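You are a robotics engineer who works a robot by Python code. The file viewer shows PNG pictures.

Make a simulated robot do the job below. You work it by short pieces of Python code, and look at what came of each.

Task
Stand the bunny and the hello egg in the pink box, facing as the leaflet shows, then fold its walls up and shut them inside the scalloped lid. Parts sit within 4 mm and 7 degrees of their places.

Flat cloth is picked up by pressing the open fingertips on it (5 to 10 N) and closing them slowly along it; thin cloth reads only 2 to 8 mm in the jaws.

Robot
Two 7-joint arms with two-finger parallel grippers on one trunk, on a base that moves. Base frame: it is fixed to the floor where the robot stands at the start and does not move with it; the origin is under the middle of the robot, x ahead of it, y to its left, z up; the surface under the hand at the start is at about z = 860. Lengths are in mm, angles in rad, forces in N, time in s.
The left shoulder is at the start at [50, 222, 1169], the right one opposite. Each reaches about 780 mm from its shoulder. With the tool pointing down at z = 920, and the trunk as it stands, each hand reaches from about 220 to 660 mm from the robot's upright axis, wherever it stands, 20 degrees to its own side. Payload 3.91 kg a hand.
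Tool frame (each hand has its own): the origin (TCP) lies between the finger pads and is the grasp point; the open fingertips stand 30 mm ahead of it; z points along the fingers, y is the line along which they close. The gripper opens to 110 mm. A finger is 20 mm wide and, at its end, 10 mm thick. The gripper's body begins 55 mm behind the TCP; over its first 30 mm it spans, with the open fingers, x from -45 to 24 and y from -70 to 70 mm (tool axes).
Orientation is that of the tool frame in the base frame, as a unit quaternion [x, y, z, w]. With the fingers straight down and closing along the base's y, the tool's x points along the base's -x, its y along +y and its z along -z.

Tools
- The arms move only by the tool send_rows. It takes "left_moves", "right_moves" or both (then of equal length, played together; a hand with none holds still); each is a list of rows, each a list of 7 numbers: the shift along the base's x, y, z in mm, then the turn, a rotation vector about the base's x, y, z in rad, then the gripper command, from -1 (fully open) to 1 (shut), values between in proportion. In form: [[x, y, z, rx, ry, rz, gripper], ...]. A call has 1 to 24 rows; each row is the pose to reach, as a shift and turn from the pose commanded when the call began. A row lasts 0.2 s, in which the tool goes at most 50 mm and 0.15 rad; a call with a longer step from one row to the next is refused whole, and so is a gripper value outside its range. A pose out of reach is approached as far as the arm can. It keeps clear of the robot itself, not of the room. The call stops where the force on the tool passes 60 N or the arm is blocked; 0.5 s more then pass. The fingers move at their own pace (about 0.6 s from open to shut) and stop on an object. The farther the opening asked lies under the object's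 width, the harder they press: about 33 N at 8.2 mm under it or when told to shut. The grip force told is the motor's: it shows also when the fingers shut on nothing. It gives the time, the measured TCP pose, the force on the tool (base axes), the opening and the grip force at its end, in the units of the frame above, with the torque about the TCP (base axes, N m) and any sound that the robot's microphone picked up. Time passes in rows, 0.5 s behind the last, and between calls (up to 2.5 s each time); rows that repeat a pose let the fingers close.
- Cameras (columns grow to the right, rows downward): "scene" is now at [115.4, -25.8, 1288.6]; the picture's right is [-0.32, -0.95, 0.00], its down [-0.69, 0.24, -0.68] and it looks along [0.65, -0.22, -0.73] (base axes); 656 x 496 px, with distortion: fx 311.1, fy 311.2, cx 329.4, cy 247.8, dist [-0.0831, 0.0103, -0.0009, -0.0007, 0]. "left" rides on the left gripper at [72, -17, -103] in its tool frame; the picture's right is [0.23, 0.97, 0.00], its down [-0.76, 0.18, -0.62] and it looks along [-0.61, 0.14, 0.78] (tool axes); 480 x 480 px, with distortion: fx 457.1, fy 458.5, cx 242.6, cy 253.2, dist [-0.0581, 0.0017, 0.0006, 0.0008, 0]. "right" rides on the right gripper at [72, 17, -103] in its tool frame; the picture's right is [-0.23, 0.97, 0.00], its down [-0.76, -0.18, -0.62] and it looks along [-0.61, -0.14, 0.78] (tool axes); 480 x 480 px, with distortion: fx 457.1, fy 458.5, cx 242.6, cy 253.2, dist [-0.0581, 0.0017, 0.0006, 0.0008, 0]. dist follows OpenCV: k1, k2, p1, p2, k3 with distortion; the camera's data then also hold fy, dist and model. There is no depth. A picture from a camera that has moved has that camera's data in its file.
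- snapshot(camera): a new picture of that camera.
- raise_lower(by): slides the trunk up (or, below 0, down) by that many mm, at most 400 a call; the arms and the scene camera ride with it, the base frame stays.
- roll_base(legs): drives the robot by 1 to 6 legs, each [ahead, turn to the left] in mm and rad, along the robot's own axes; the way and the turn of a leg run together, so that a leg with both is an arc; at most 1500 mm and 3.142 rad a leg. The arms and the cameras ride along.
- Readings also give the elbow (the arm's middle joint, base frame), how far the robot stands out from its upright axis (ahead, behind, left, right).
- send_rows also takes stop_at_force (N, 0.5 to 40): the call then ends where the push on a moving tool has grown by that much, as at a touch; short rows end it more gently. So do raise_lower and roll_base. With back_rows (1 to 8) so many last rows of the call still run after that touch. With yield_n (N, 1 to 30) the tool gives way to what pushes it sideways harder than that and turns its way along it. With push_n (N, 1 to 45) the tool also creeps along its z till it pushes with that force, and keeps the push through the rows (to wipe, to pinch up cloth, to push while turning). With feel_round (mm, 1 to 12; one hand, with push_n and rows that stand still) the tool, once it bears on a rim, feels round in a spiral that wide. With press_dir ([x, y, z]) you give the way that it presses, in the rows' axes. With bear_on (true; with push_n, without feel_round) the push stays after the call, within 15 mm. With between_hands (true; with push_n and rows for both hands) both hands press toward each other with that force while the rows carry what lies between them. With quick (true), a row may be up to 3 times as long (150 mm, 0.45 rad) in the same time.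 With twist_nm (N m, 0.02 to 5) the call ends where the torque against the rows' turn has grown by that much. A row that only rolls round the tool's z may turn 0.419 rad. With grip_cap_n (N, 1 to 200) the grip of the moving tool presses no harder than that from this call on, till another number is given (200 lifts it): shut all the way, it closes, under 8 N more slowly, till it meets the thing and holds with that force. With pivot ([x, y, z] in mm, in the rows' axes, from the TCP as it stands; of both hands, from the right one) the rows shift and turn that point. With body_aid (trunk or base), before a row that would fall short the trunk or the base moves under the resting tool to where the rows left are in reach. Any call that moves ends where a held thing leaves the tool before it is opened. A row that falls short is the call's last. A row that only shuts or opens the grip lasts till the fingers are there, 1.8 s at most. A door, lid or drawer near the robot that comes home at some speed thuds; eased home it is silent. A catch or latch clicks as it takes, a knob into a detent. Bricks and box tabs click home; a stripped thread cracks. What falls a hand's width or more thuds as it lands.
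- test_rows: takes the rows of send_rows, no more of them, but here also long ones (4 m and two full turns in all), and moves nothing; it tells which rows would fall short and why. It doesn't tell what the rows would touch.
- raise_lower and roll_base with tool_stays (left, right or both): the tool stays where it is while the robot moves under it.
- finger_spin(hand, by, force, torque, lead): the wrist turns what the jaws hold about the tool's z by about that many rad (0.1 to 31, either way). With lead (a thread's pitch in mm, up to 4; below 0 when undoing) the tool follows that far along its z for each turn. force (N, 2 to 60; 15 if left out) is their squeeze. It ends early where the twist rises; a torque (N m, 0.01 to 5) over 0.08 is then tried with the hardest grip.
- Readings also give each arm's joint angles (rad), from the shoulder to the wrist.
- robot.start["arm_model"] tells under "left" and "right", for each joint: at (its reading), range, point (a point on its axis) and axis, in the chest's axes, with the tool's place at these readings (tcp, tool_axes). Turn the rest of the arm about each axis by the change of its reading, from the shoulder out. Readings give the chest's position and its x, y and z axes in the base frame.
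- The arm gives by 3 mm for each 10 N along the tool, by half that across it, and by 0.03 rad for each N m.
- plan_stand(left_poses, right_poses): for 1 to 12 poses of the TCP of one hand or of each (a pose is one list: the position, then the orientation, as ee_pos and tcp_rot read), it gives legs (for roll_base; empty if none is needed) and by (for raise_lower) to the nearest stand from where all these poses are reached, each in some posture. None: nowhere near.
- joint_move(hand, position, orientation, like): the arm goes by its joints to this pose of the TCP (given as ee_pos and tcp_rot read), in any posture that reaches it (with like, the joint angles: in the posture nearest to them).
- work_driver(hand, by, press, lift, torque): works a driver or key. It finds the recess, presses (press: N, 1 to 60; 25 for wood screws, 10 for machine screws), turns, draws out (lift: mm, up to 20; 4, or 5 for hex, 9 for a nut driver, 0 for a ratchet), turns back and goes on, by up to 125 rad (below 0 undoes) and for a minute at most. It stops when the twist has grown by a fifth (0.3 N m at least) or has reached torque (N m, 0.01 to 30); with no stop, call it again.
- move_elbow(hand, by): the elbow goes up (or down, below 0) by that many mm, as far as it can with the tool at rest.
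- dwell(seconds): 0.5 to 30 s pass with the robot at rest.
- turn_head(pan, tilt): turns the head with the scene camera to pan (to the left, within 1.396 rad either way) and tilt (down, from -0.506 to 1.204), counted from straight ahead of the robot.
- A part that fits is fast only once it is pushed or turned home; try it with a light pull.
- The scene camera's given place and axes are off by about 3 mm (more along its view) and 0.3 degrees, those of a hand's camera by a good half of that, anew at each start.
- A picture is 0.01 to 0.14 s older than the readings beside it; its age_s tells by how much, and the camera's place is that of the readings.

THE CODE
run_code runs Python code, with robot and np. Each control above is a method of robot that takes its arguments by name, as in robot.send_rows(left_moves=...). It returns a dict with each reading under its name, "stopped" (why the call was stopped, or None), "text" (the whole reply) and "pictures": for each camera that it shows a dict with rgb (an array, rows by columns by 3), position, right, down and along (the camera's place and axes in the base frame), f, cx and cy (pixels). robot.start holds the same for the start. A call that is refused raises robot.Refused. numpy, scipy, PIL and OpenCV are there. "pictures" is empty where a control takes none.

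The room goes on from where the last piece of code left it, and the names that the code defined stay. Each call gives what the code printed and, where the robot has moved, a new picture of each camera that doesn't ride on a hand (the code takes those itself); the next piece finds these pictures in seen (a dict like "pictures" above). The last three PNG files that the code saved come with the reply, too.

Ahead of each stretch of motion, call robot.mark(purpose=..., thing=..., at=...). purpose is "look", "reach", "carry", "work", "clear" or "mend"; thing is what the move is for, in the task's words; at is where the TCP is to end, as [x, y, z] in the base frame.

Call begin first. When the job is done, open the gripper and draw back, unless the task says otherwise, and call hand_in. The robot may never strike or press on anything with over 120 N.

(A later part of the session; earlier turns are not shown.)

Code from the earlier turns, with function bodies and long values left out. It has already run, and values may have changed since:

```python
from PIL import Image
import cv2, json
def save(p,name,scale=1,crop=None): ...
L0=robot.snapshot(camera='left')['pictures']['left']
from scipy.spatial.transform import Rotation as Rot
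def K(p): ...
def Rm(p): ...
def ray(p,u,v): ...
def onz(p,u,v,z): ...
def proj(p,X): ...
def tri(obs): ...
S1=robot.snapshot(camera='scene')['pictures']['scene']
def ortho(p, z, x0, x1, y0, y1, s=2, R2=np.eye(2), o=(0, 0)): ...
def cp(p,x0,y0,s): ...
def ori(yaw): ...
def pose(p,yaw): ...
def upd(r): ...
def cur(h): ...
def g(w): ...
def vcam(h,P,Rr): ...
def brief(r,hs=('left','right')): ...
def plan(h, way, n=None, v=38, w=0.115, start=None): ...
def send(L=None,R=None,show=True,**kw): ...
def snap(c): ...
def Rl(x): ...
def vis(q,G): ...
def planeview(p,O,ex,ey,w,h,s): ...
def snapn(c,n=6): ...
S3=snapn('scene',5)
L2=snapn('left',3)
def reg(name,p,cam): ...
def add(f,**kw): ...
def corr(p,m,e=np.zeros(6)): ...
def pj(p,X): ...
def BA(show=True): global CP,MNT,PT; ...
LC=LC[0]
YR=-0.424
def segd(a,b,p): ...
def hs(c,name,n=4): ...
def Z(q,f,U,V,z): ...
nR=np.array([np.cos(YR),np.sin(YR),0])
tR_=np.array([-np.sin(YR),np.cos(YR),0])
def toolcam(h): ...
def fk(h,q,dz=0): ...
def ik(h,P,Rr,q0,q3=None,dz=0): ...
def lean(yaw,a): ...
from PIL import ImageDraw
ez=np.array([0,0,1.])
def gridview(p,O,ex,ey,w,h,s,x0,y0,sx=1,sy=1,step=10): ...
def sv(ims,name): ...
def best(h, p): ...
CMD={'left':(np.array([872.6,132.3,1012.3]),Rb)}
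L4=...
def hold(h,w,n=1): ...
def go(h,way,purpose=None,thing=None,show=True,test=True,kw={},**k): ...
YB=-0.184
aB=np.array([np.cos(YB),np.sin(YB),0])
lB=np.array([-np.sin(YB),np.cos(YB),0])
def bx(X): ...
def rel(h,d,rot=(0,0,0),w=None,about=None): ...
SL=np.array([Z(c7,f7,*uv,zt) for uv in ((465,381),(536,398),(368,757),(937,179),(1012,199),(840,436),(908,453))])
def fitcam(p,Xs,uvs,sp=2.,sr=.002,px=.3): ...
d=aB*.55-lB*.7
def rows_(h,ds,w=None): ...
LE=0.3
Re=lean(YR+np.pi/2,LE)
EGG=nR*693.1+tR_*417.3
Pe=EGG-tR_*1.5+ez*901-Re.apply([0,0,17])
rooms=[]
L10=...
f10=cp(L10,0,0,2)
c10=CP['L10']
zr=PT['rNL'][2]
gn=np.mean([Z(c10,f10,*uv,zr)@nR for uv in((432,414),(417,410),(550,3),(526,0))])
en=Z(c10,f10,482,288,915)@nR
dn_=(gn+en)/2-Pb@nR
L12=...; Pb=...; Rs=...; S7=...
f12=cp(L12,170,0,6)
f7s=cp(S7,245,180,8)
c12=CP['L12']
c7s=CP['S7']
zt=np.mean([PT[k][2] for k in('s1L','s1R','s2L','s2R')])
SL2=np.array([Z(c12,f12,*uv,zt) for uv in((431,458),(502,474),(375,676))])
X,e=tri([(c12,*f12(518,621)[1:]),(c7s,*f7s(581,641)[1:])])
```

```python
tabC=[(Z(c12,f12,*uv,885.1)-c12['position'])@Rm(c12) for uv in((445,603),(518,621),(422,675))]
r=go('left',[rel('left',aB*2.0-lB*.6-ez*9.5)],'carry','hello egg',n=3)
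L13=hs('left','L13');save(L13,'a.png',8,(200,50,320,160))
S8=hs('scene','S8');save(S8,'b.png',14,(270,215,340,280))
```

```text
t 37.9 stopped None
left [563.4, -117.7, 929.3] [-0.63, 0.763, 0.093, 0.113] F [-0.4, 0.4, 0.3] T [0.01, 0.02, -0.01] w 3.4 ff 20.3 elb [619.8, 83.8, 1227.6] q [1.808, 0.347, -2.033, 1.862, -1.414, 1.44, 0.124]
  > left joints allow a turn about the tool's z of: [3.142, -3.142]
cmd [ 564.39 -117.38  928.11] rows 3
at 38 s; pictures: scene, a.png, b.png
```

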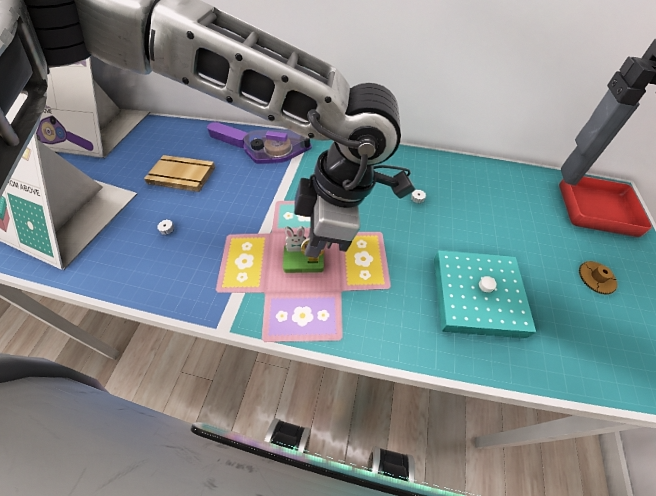

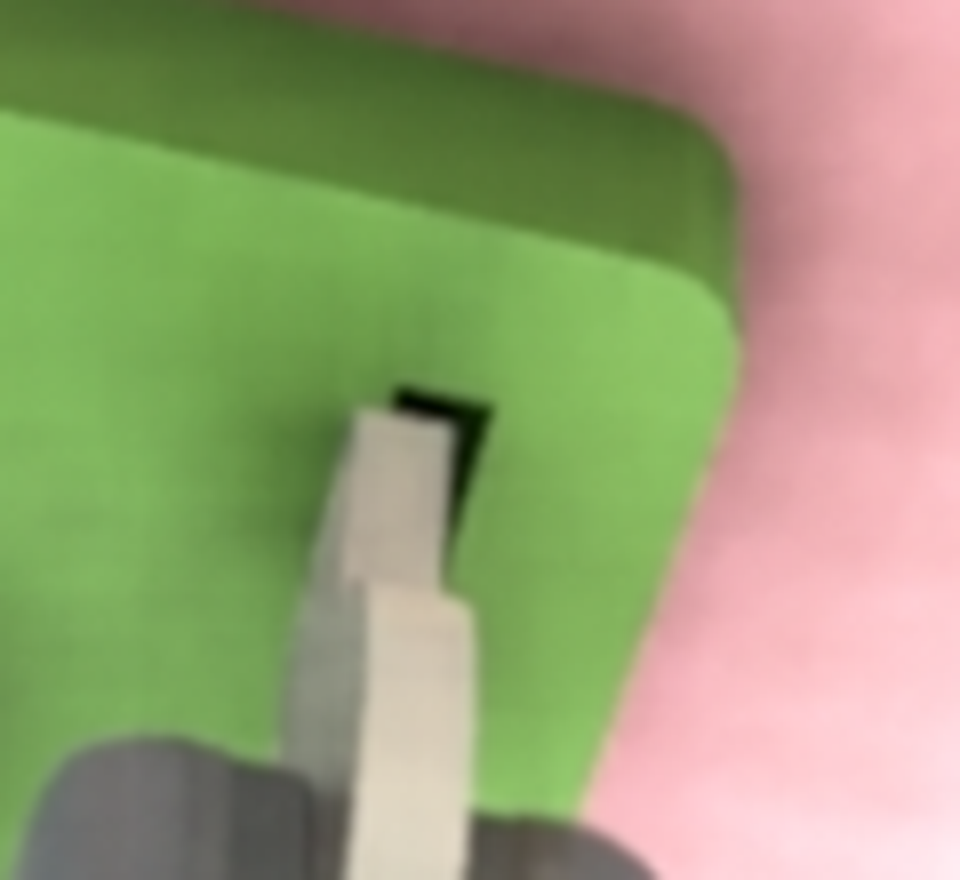

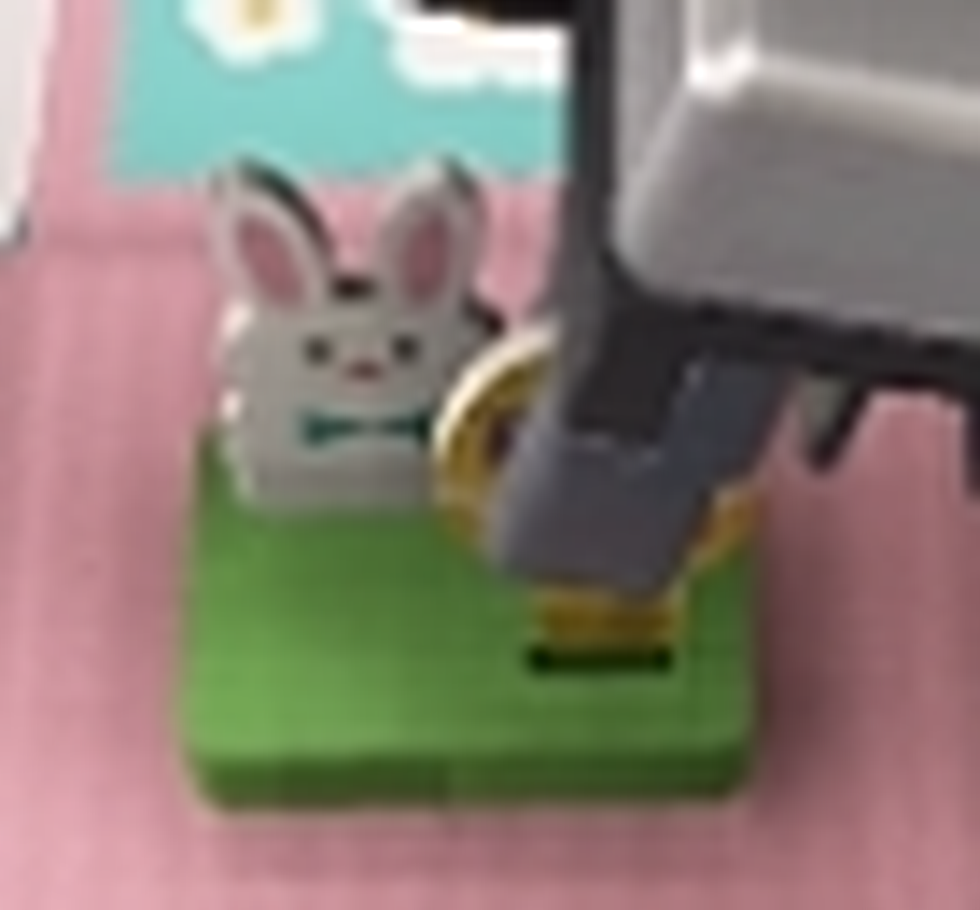

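```python
def track(pa,ca,pb,pts,s=3,hw=12):
    # pts: 3D points on level planes; finds where they show in picture pb
    cb=corr(pb,MNT[pb['cam']]);out=[]
    for X in pts:
        A=planeview(ca,X-np.array([hw,hw,0]),np.array([1.,0,0]),np.array([0,1.,0]),2*hw,2*hw,s)
        B=planeview(cb,X-np.array([hw+5,hw+5,0]),np.array([1.,0,0]),np.array([0,1.,0]),2*hw+10,2*hw+10,s)
        m=cv2.matchTemplate(B,A,cv2.TM_CCOEFF_NORMED);m2=cv2.resize(m,None,fx=9,fy=9,interpolation=cv2.INTER_CUBIC)
        _,v,_,l=cv2.minMaxLoc(m2);dxy=((np.array(l)+.5)/9-.5)/s-5
        out.append((pj(cb,X+[*dxy,0])[0],v))
    return out
f13=cp(L13,200,50,8);f12h=cp(L12,0,0,2)
pts=[Z(c12,f12h,558,132,zt),Z(c12,f12h,303,75,zt),Z(c12,f12h,100,303,860.3),Z(c12,f12h,152,346,860.3),Z(c12,f12h,849,303,860.3)]
tr=track(L12,c12,L13,pts,hw=6);print([round(t[1],2) for t in tr])
c13=fitcam(L13,pts+[SL2[0],SL2[1]]*2,[t[0] for t in tr]+[f13(395,384)[1:],f13(497,406)[1:]]*2)
tb=[c13['position']+Rm(c13)@t for t in tabC];print([bx(t) for t in tb])
f8s=cp(S8,270,215,14);print([bx(Z(c7s,f8s,*uv,tb[0][2])) for uv in((537,648),(677,647))],[bx(Z(c7s,f8s,*uv,zt)) for uv in((527,658),(675,657))])
```

```text
[0.99, 0.99, 1.0, 0.99, 0.99]
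fit [ 0.24  0.3   0.21  0.32 -0.97  0.55] max px 0.5390148206221284
[[577.94, -15.32, 875.93], [573.63, -15.21, 875.93], [578.17, -10.09, 875.93]]
[[573.15, 0.5, 875.93], [572.94, -15.19, 875.93]] [[573.92, 1.8, 872.76], [573.69, -14.89, 872.76]]
at 38 s; pictures: none, as the robot has not moved
```

```python
r=go('left',[rel('left',-aB*1.8+lB*.95-ez*1.5)],'carry','hello egg',n=2)
L14=hs('left','L14');save(L14,'a.png',8,(200,50,320,160))
S9=hs('scene','S9');save(S9,'b.png',14,(270,215,340,280))
tr=track(L13,c13,L14,pts,hw=6);print([round(t[1],2) for t in tr])
c14=fitcam(L14,pts,[t[0] for t in tr]);print([bx(c14['position']+Rm(c14)@t) for t in tabC])
```

```text
t 38.6 stopped None
left [563.0, -115.5, 928.4] [-0.63, 0.763, 0.093, 0.113] F [-1.0, 0.0, 0.2] T [0.0, -0.01, 0.05] w 3.4 ff 20.6 elb [617.0, 84.7, 1229.0] q [1.805, 0.349, -2.037, 1.869, -1.419, 1.436, 0.131]
  > left joints allow a turn about the tool's z of: [3.142, -3.142]
cmd [ 562.79 -116.12  926.61] rows 2
[1.0, 1.0, 1.0, 1.0, 0.99]
fit [ 0.44  0.33 -0.33  0.56  0.13  0.4 ] max px 0.17683001373859497
[[576.4, -14.2, 874.07], [572.1, -14.08, 874.07], [576.63, -8.96, 874.08]]
at 39 s; pictures: scene, a.png, b.png
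```

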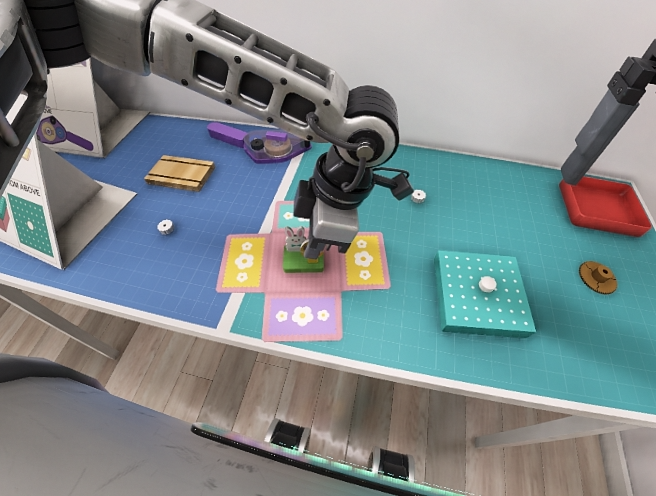

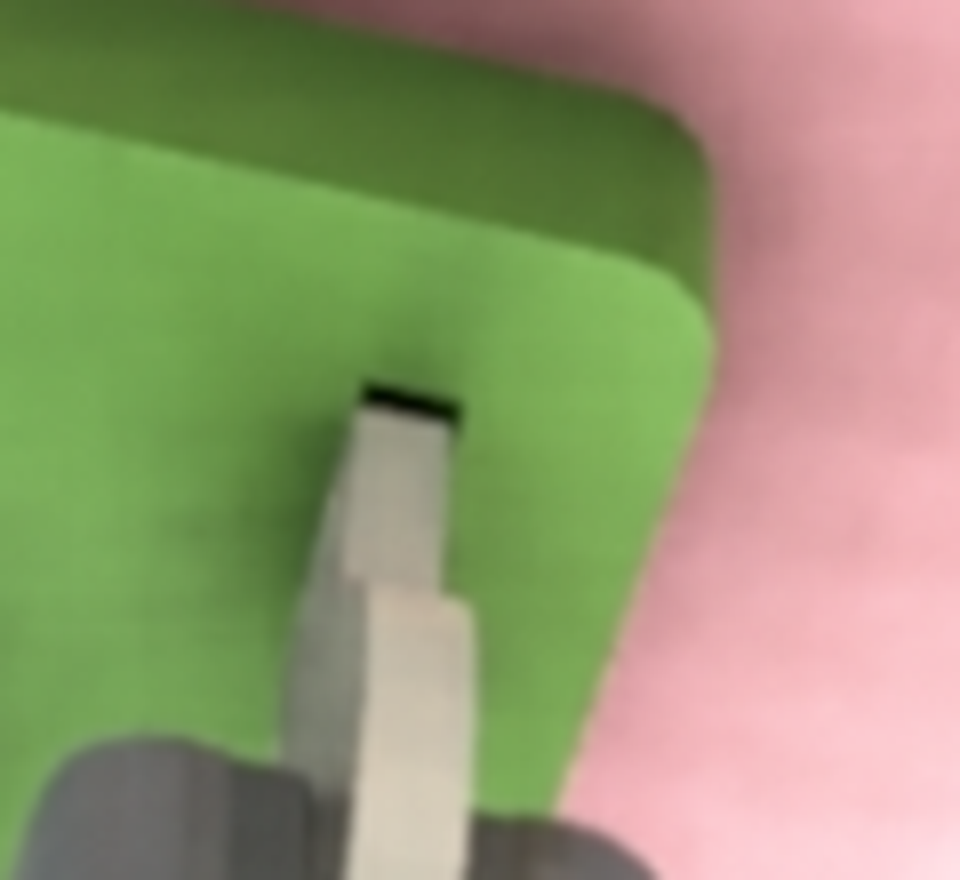

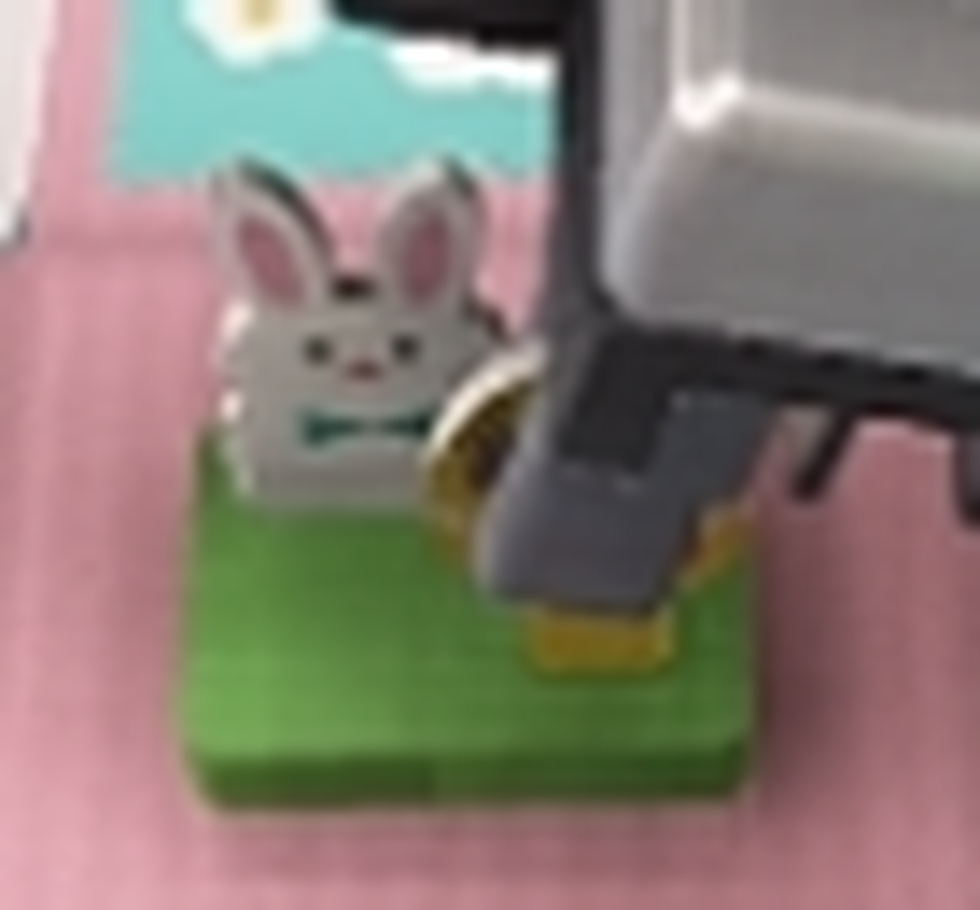

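```python
d=-aB*.55
rows=rows_('left',[d-ez*z for z in (.3,1.2,2.5,4,6,8,10,12,13.5,15)])
robot.mark(purpose='carry',thing='hello egg',at=(CMD['left'][0]+d-ez*13).tolist())
r=send(L=rows,stop_at_force=4)
L15=hs('left','L15');save(L15,'l.png',2)
S=snapn('scene',3);save(S,'b.png',14,(270,215,340,280));print(best('left',L14)[0],best('left',L15)[0])
tr=track(L14,c14,L15,pts,hw=6);print([round(t[1],2) for t in tr])
c15=fitcam(L15,pts,[t[0] for t in tr]);print([bx(c15['position']+Rm(c15)@t) for t in tabC])
save(L15,'a.png',10,(380,0,480,80))
```

```text
t 41.3 stopped stopped in row 10 (left hand): the force on the tool changed by as much as was asked; the commanded pose now lies on the row's line, as far along as the tool got
left [561.9, -117.5, 916.3] [-0.63, 0.763, 0.093, 0.113] F [0.1, 0.3, 0.1] T [0.04, -0.01, -0.02] w 3.4 ff 20.8 elb [619.6, 80.9, 1217.6] q [1.778, 0.339, -2.049, 1.859, -1.443, 1.419, 0.14]
  > left joints allow a turn about the tool's z of: [3.142, -2.967]
  > stopped in row 10 (left hand): the force on the tool changed by as much as was asked; the commanded pose now lies on the row's line, as far along as the tool got
[ 563.73 -117.16  927.37] [ 562.   -118.58  914.83]
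[0.95, 0.99, 1.0, 0.97, 1.0]
fit [-0.19  0.76  0.36  0.86 -0.03  1.02] max px 0.5023683434204429
[[575.92, -14.2, 861.46], [571.61, -14.08, 861.46], [576.15, -8.96, 861.46]]
at 41 s; pictures: scene, l.png, b.png, a.png
```

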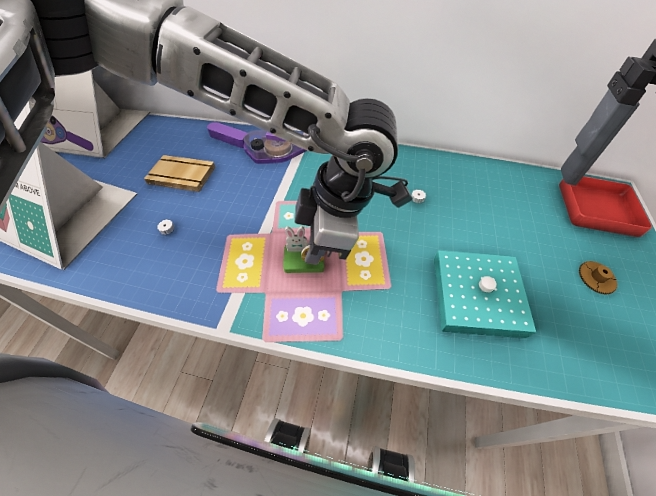

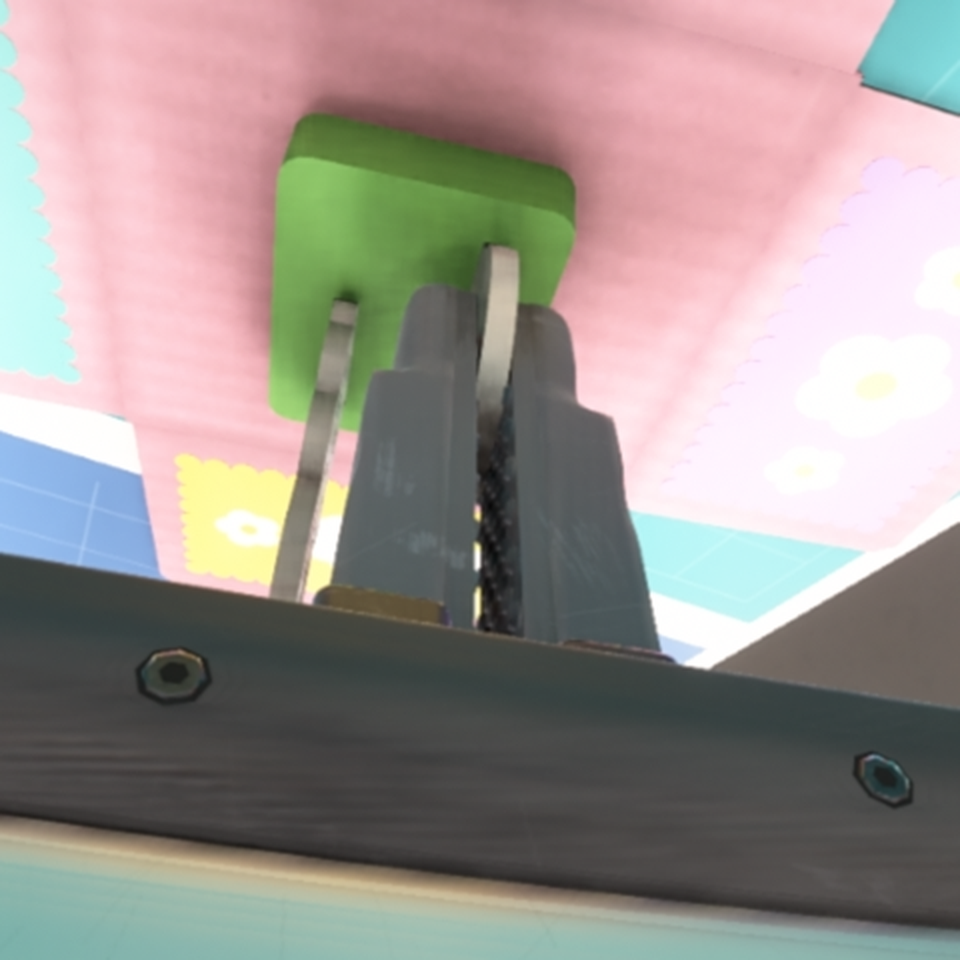

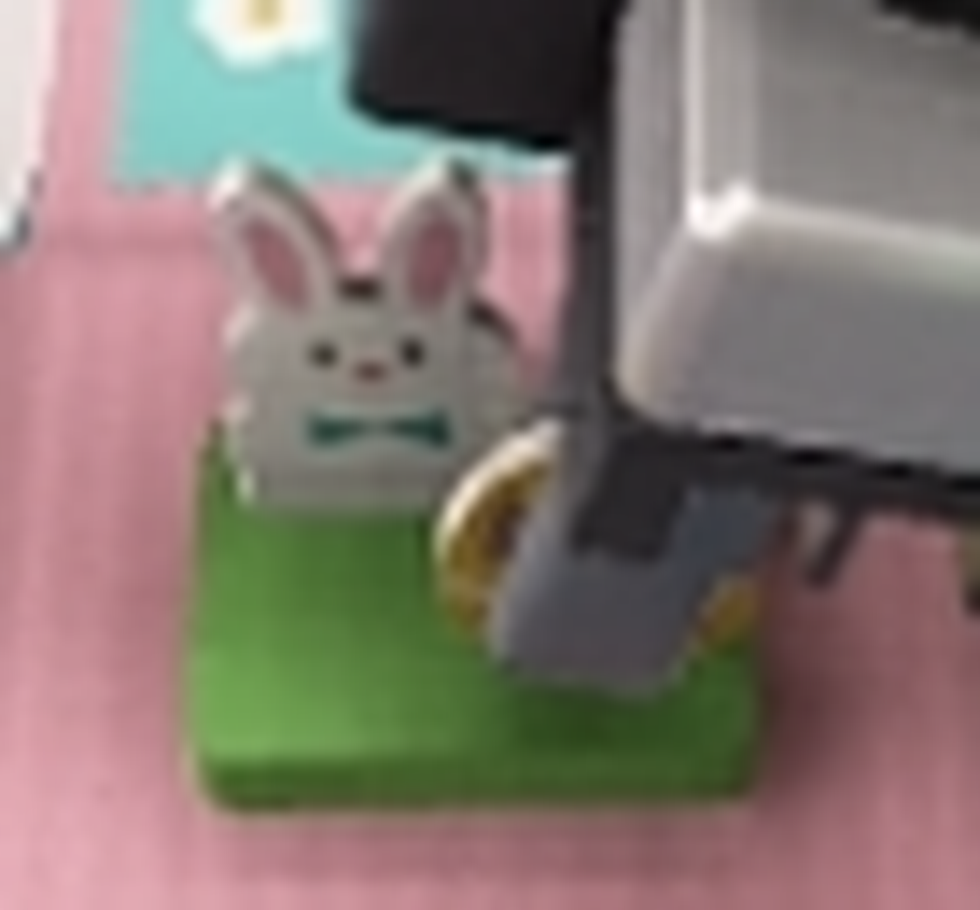

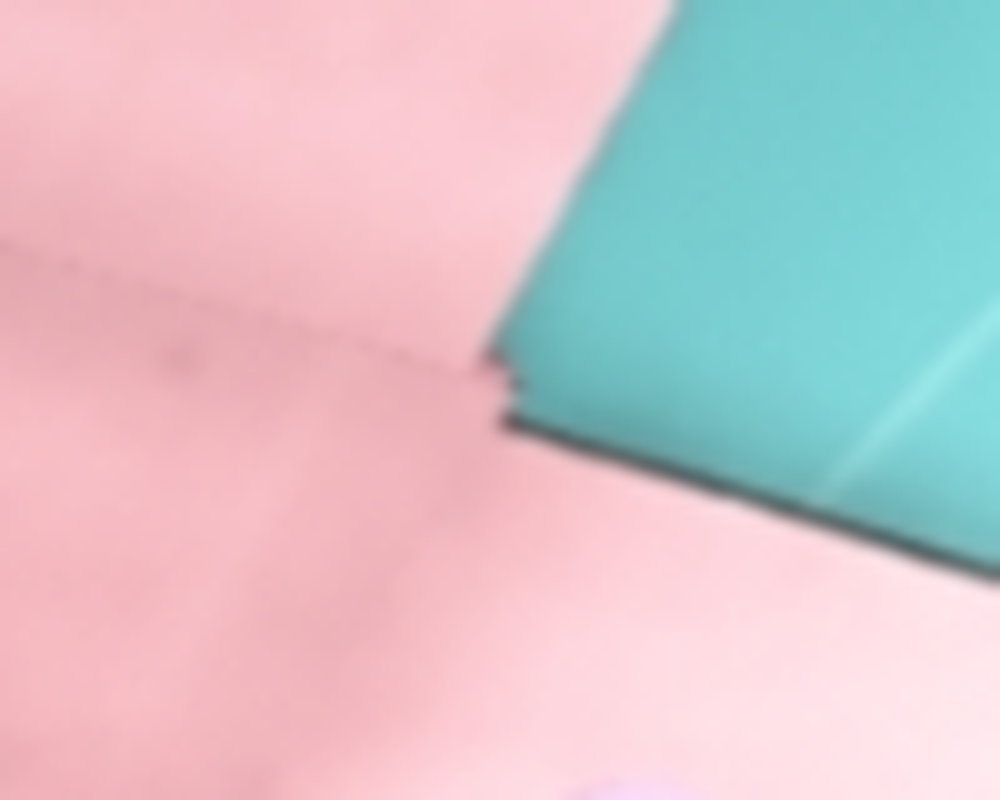

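```python
CMD['left']=(CMD['left'][0]+d-ez*12.6,CMD['left'][1])
S10=hs('scene','S10')
Image.fromarray(gridview(CP['S3'],aB*740+lB*160+ez*860.2,-lB,-aB,300,310,4,160,740,-1,-1)).save('a.png')
print({k:bx(PT[k]) for k in('purC','tC','yLC','yRC','cNR','cFR','cFL','cNL')})
def edge(p,X0,dirv,along,half=35,rng=8):
    im=planeview(p,X0-dirv*rng-along*half,dirv,along,2*rng,2*half,10).astype(float)
    v=im[:,:,0].mean(0);gr=abs(np.gradient(cv2.GaussianBlur(v[None],(0,0),3)[0]));i=gr[15:-15].argmax()+15
    w_=gr[max(0,i-14):i+15]**2;return (w_*np.arange(max(0,i-14),i+15)).sum()/w_.sum()/10-rng
C0=aB*585.4+lB*8.6+ez*860.2
for k in('S3','R0','L2'):
    print(k,[round(136+edge(CP[k],C0+dv*136,dv,al,rng=5),2) for dv,al in((aB,lB),(-aB,lB),(lB,aB),(-lB,aB))])
for a0 in(480,462,445):
    print(a0,robot.test_rows(left_moves=plan('left',[(CMD['left'][0]+ez*70,None),(aB*a0+lB*8.6+ez*980,ori(YB+np.pi/2),60),(aB*a0+lB*8.6+ez*888,None)],start=CMD['left']))['text'])
```

```text
{'purC': [488.86, 9.11, 860.45], 'tC': [683.25, 9.15, 860.6], 'yLC': [586.12, 106.24, 860.31], 'yRC': [586.26, -87.99, 860.7], 'cNR': [526.64, -49.35, 861.95], 'cFR': [642.89, -48.98, 861.91], 'cFL': [643.77, 66.93, 860.29], 'cNL': [527.87, 67.4, 860.23]}
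S3 [np.float64(135.94), np.float64(134.34), np.float64(135.81), np.float64(135.09)]
code33:9: RuntimeWarning: invalid value encountered in scalar divide
  w_=gr[max(0,i-14):i+15]**2;return (w_*np.arange(max(0,i-14),i+15)).sum()/w_.sum()/10-rng
R0 [np.float64(132.4), np.float64(134.39), np.float64(nan), np.float64(135.09)]
L2 [np.float64(nan), np.float64(nan), np.float64(135.94), np.float64(nan)]
480 every row is in reach
462 every row is in reach
445 every row is in reach
at 41 s; pictures: scene, a.png
```

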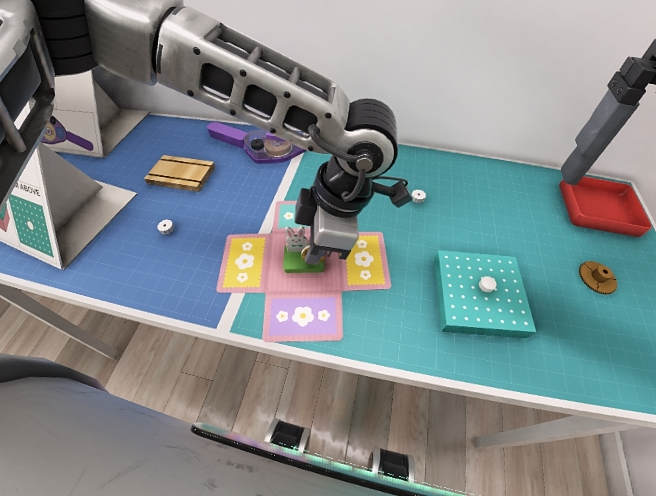

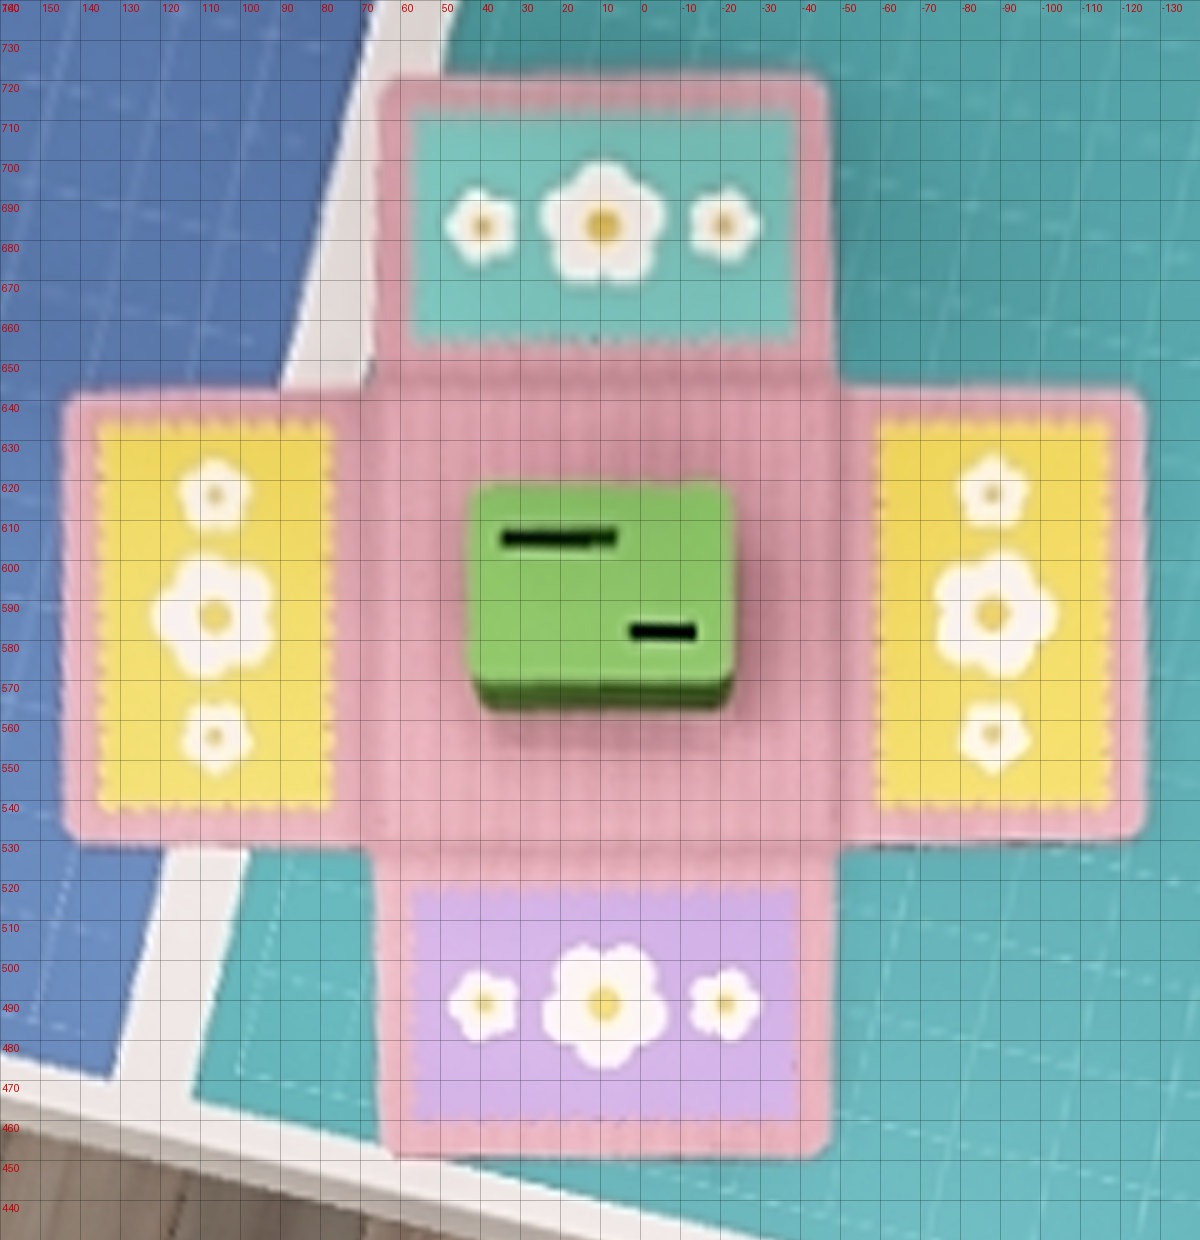

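```python
P,Rr=CMD['left']
robot.mark(purpose='clear',thing='hello egg',at=(P+ez*55).tolist())
send(L=hold('left',13),show=False)
CB=aB*586.1+lB*8.6
def foldpose(u,R0_,phi,w,E):
    Rr=Rot.from_rotvec(phi*np.cross(ez,u))*R0_;s=np.sign(R0_.apply([0,1,0])@u)
    return np.array(E)-Rr.apply([0,s*w/2,30]),Rr
u=-aB;RA=ori(YB+np.pi/2);W=60;PHI=.035;ZT=859
Ph,Rh=foldpose(u,RA,PHI,W,CB+u*139.5+ez*(ZT+8))
r=go('left',[(P+ez*25-lB*5,Rr,13),(P+ez*52-lB*6-aB*8,Rr,16),(Ph+ez*55+aB*18,Rh,W),(Ph,Rh,W)],'reach','purple wall',v=22)
L16=hs('left','L16');save(L16,'l.png',2);save(L16,'a.png',7,(290,60,430,230))
S11=hs('scene','S11');save(S11,'b.png',6,(205,190,405,370))
```

```text
t 44.1 stopped None
left [467.4, -80.3, 898.6] [-0.639, 0.769, -0.015, 0.012] F [-0.3, -0.3, 0.2] T [-0.01, 0.0, 0.0] w 60.3 ff 0.1 elb [623.8, 127.0, 1204.7] q [1.738, 0.497, -2.073, 2.361, -1.806, 1.19, 0.585]
  > left joints allow a turn about the tool's z of: [3.665, -2.443]
cmd [469.08 -78.55 898.03] rows 10
at 44 s; pictures: scene, l.png, a.png, b.png
```

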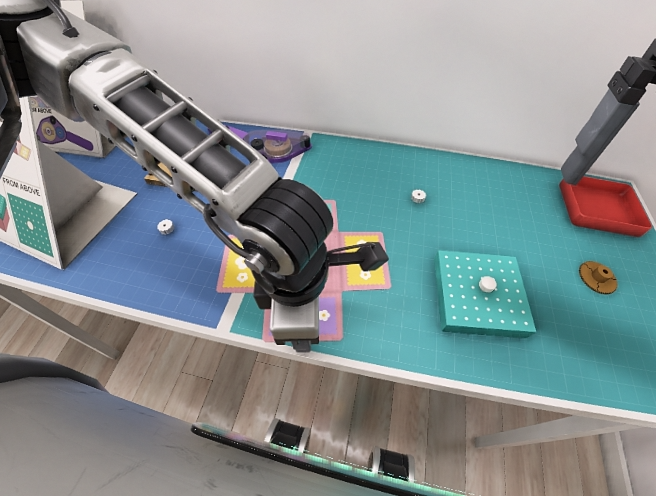

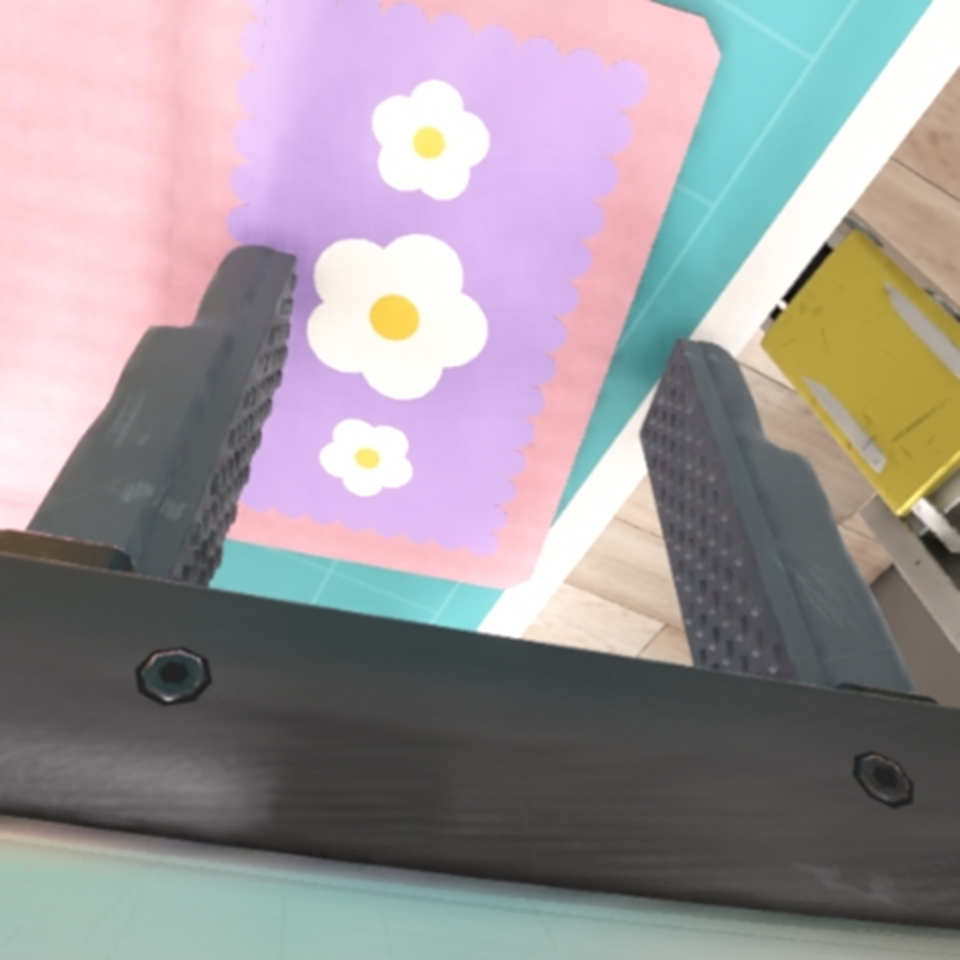

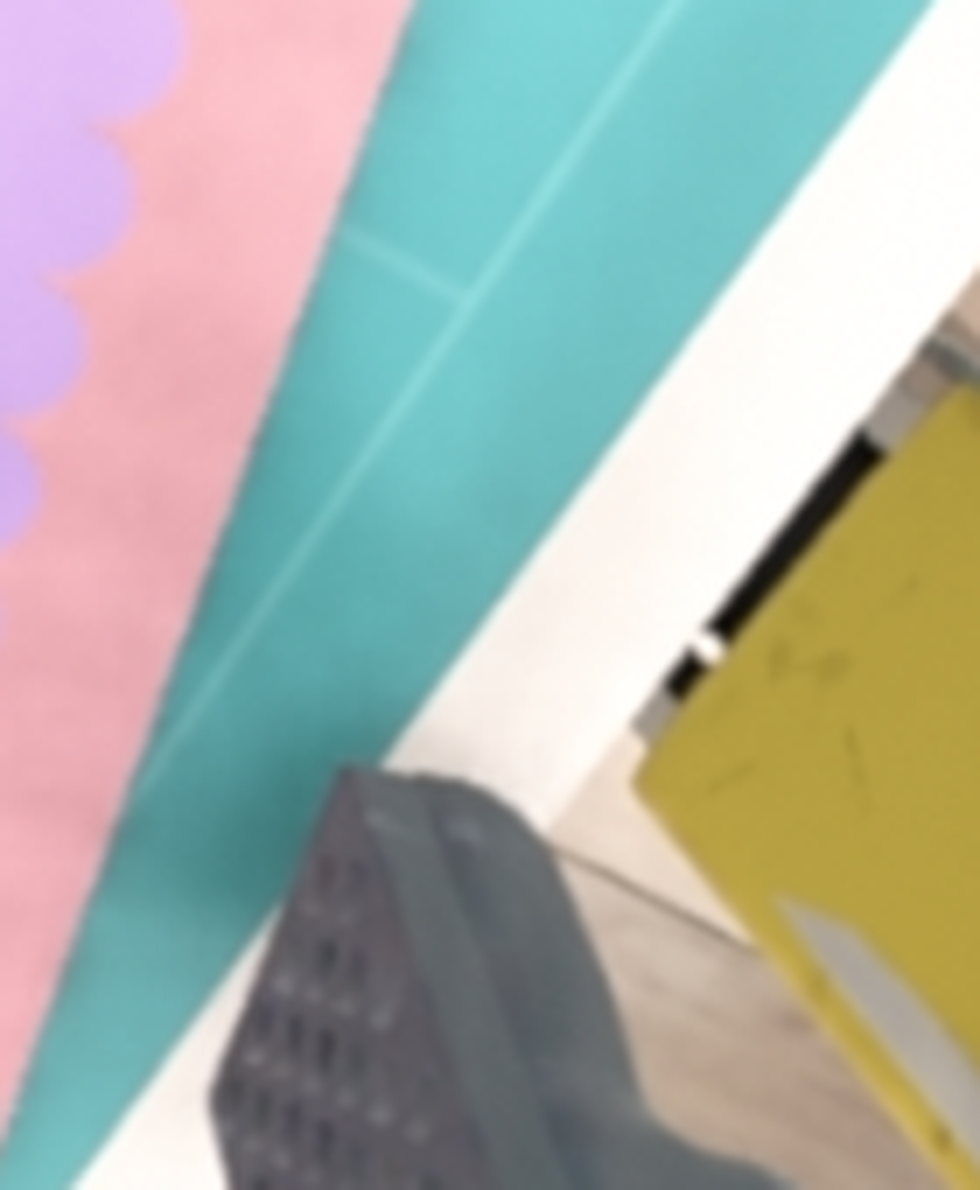

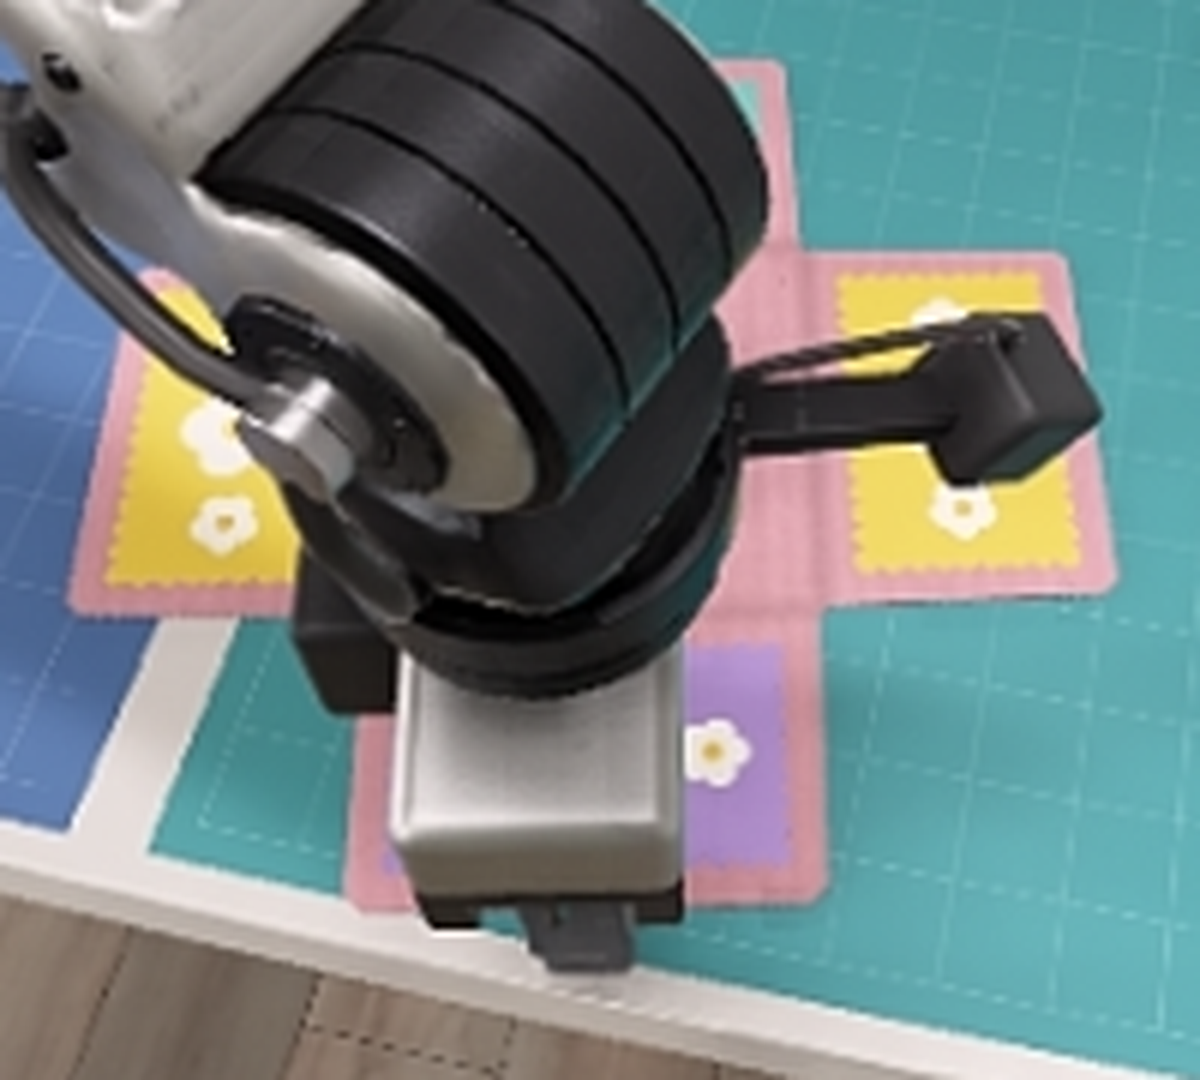

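```python
f16=cp(L16,0,0,2)
FLW=[CB-aB*97.15+lB*x+ez*860.4 for x in(-30.3,0,30.3)]
c16=fitcam(L16,FLW,[f16(*uv)[1:] for uv in((428.5,142.5),(394.5,318),(367,458))])
print('edge',[bx(Z(c16,f16,*uv,860.2)) for uv in((720,56),(532,580))])
TC=corr(toolcam('left'),MNT['left'])
def tool2w(c,h,Xt):
    T=corr(toolcam(h),MNT[h]);return c['position']+Rm(c)@(Rm(T).T@(np.array(Xt)-T['position']))
fz=cp(L16,290,60,7)
tips=[onz(TC,*uv,30) for uv in(fz(338,764)[1:],fz(208,1100)[1:],f16(296,255)[1:])];print(tips,[bx(tool2w(c16,'left',t)) for t in tips])
Ew=tool2w(c16,'left',[0,30,30]);gap=Z(c16,f16,626,318,860.2)@aB-Ew@aB;print('E',bx(Ew),'gap',gap)
if 2.5<gap<9:
    d=aB*(gap-3.0)+lB*(8.6-Ew@lB);hgt=Ew[2]-859
    rows=rows_('left',[d*min(1,(i+1)/2)-ez*z for i,z in enumerate([hgt*.3,hgt*.55,hgt-2.2,hgt-1,hgt,hgt+1,hgt+2,hgt+3,hgt+4])])
    robot.mark(purpose='reach',thing='purple wall',at=(CMD['left'][0]+d-ez*hgt).tolist())
    r=send(L=rows,stop_at_force=3)
    L17=hs('left','L17');save(L17,'l.png',2);save(L17,'a.png',7,(290,100,430,270))
    tr=track(L16,c16,L17,FLW,hw=8);c17=fitcam(L17,FLW,[t[0] for t in tr]);print([bx(tool2w(c17,'left',t)) for t in tips+[[0,30,30]]])
```

```text
fit [ 0.16  0.46 -0.65 -0.14  0.43 -0.56] max px 0.2466752359685529
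edge [[450.45, -43.89, 860.2], [450.36, 61.31, 860.2]]
[array([ 9.83, 31.37, 30.  ]), array([-9.35, 31.63, 30.  ]), array([ 10.05, -30.26,  30.  ])] [[443.58, -3.52, 868.87], [443.31, 15.66, 868.82], [505.17, -3.7, 871.11]]
E [444.94, 6.31, 868.9] gap 5.520349300646217
t 45.6 stopped stopped in row 5 (left hand): the force on the tool changed by as much as was asked; the commanded pose now lies on the row's line, as far along as the tool got
left [470.9, -77.2, 891.2] [-0.64, 0.769, -0.014, 0.012] F [-0.2, 0.4, 0.7] T [0.01, 0.05, -0.02] w 60.3 ff 0.1 elb [626.1, 128.7, 1200.2] q [1.721, 0.51, -2.091, 2.351, -1.833, 1.182, 0.572]
  > left joints allow a turn about the tool's z of: [3.665, -2.618]
  > stopped in row 5 (left hand): the force on the tool changed by as much as was asked; the commanded pose now lies on the row's line, as far along as the tool got
fit [-0.03  0.21 -0.63 -0.06  0.14 -0.21] max px 0.07761079688793872
[[446.83, -0.51, 861.05], [446.57, 18.66, 861.04], [508.43, -0.71, 863.18], [448.2, 9.32, 861.1]]
at 46 s; pictures: scene, l.png, a.png
```

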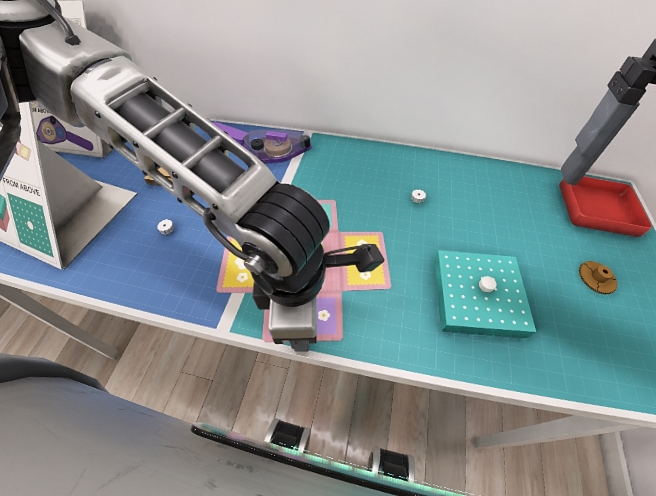

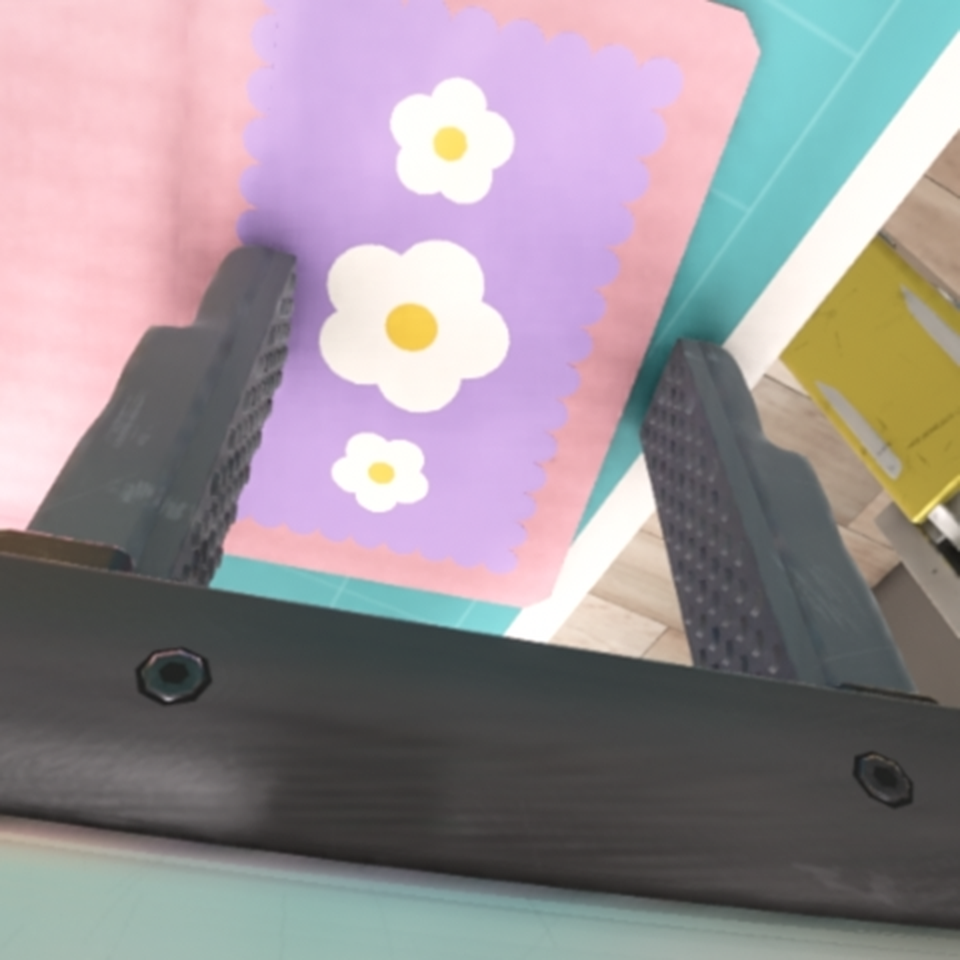

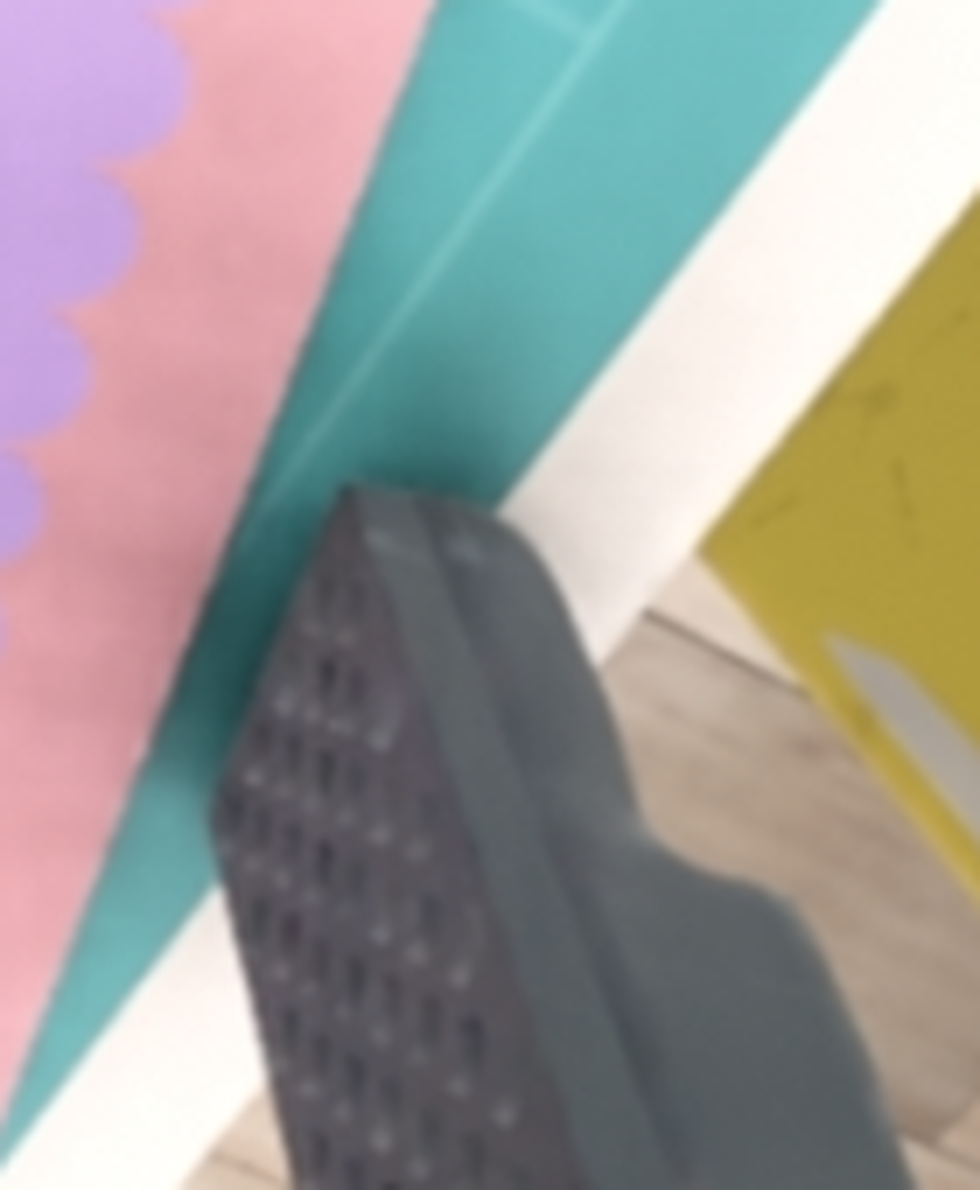

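```python
CMD['left']=(CMD['left'][0]+d-ez*7.9,CMD['left'][1])
def overlay(q,img,P,Rr,w,crop,s):
    im=Image.fromarray(np.asarray(img).astype(np.uint8)).crop(crop);im=im.resize((im.width*s,im.height*s),Image.LANCZOS);dr=ImageDraw.Draw(im)
    for sg in(1,-1):
        c=[[x,sg*(w/2+y),30] for x,y in((10,0),(-10,0),(-10,10),(10,10),(10,0))]
        uv=(pj(q,P+Rr.apply(c))-crop[:2]+.5)*s-.5;dr.line([tuple(x) for x in uv],fill=(255,0,0))
        for cc in c[:4]:
            uv=(pj(q,P+Rr.apply([cc,[cc[0],cc[1],10]]))-crop[:2]+.5)*s-.5;dr.line([tuple(x) for x in uv],fill=(255,255,0))
    return im
overlay(CP['S1'],S1['rgb'],*best('left',L0),110,(300,190,440,285),9).save('a.png')
overlay(CP['S3'],S3['rgb'],*best('left',L2),110,(140,30,260,130),9).save('b.png')
print(MNT['left'],MNT['scene'])
TCi=dict(TC);overlay(TC,L17['rgb'],np.zeros(3),Rot.identity(),60,(80,90,420,260),4).save('c.png')
```

```text
[ 1.68  0.3   0.85 -0.    0.    0.  ] [ 1.66 -2.42 -3.42  0.    0.   -0.  ]
at 46 s; pictures: a.png, b.png, c.png
```

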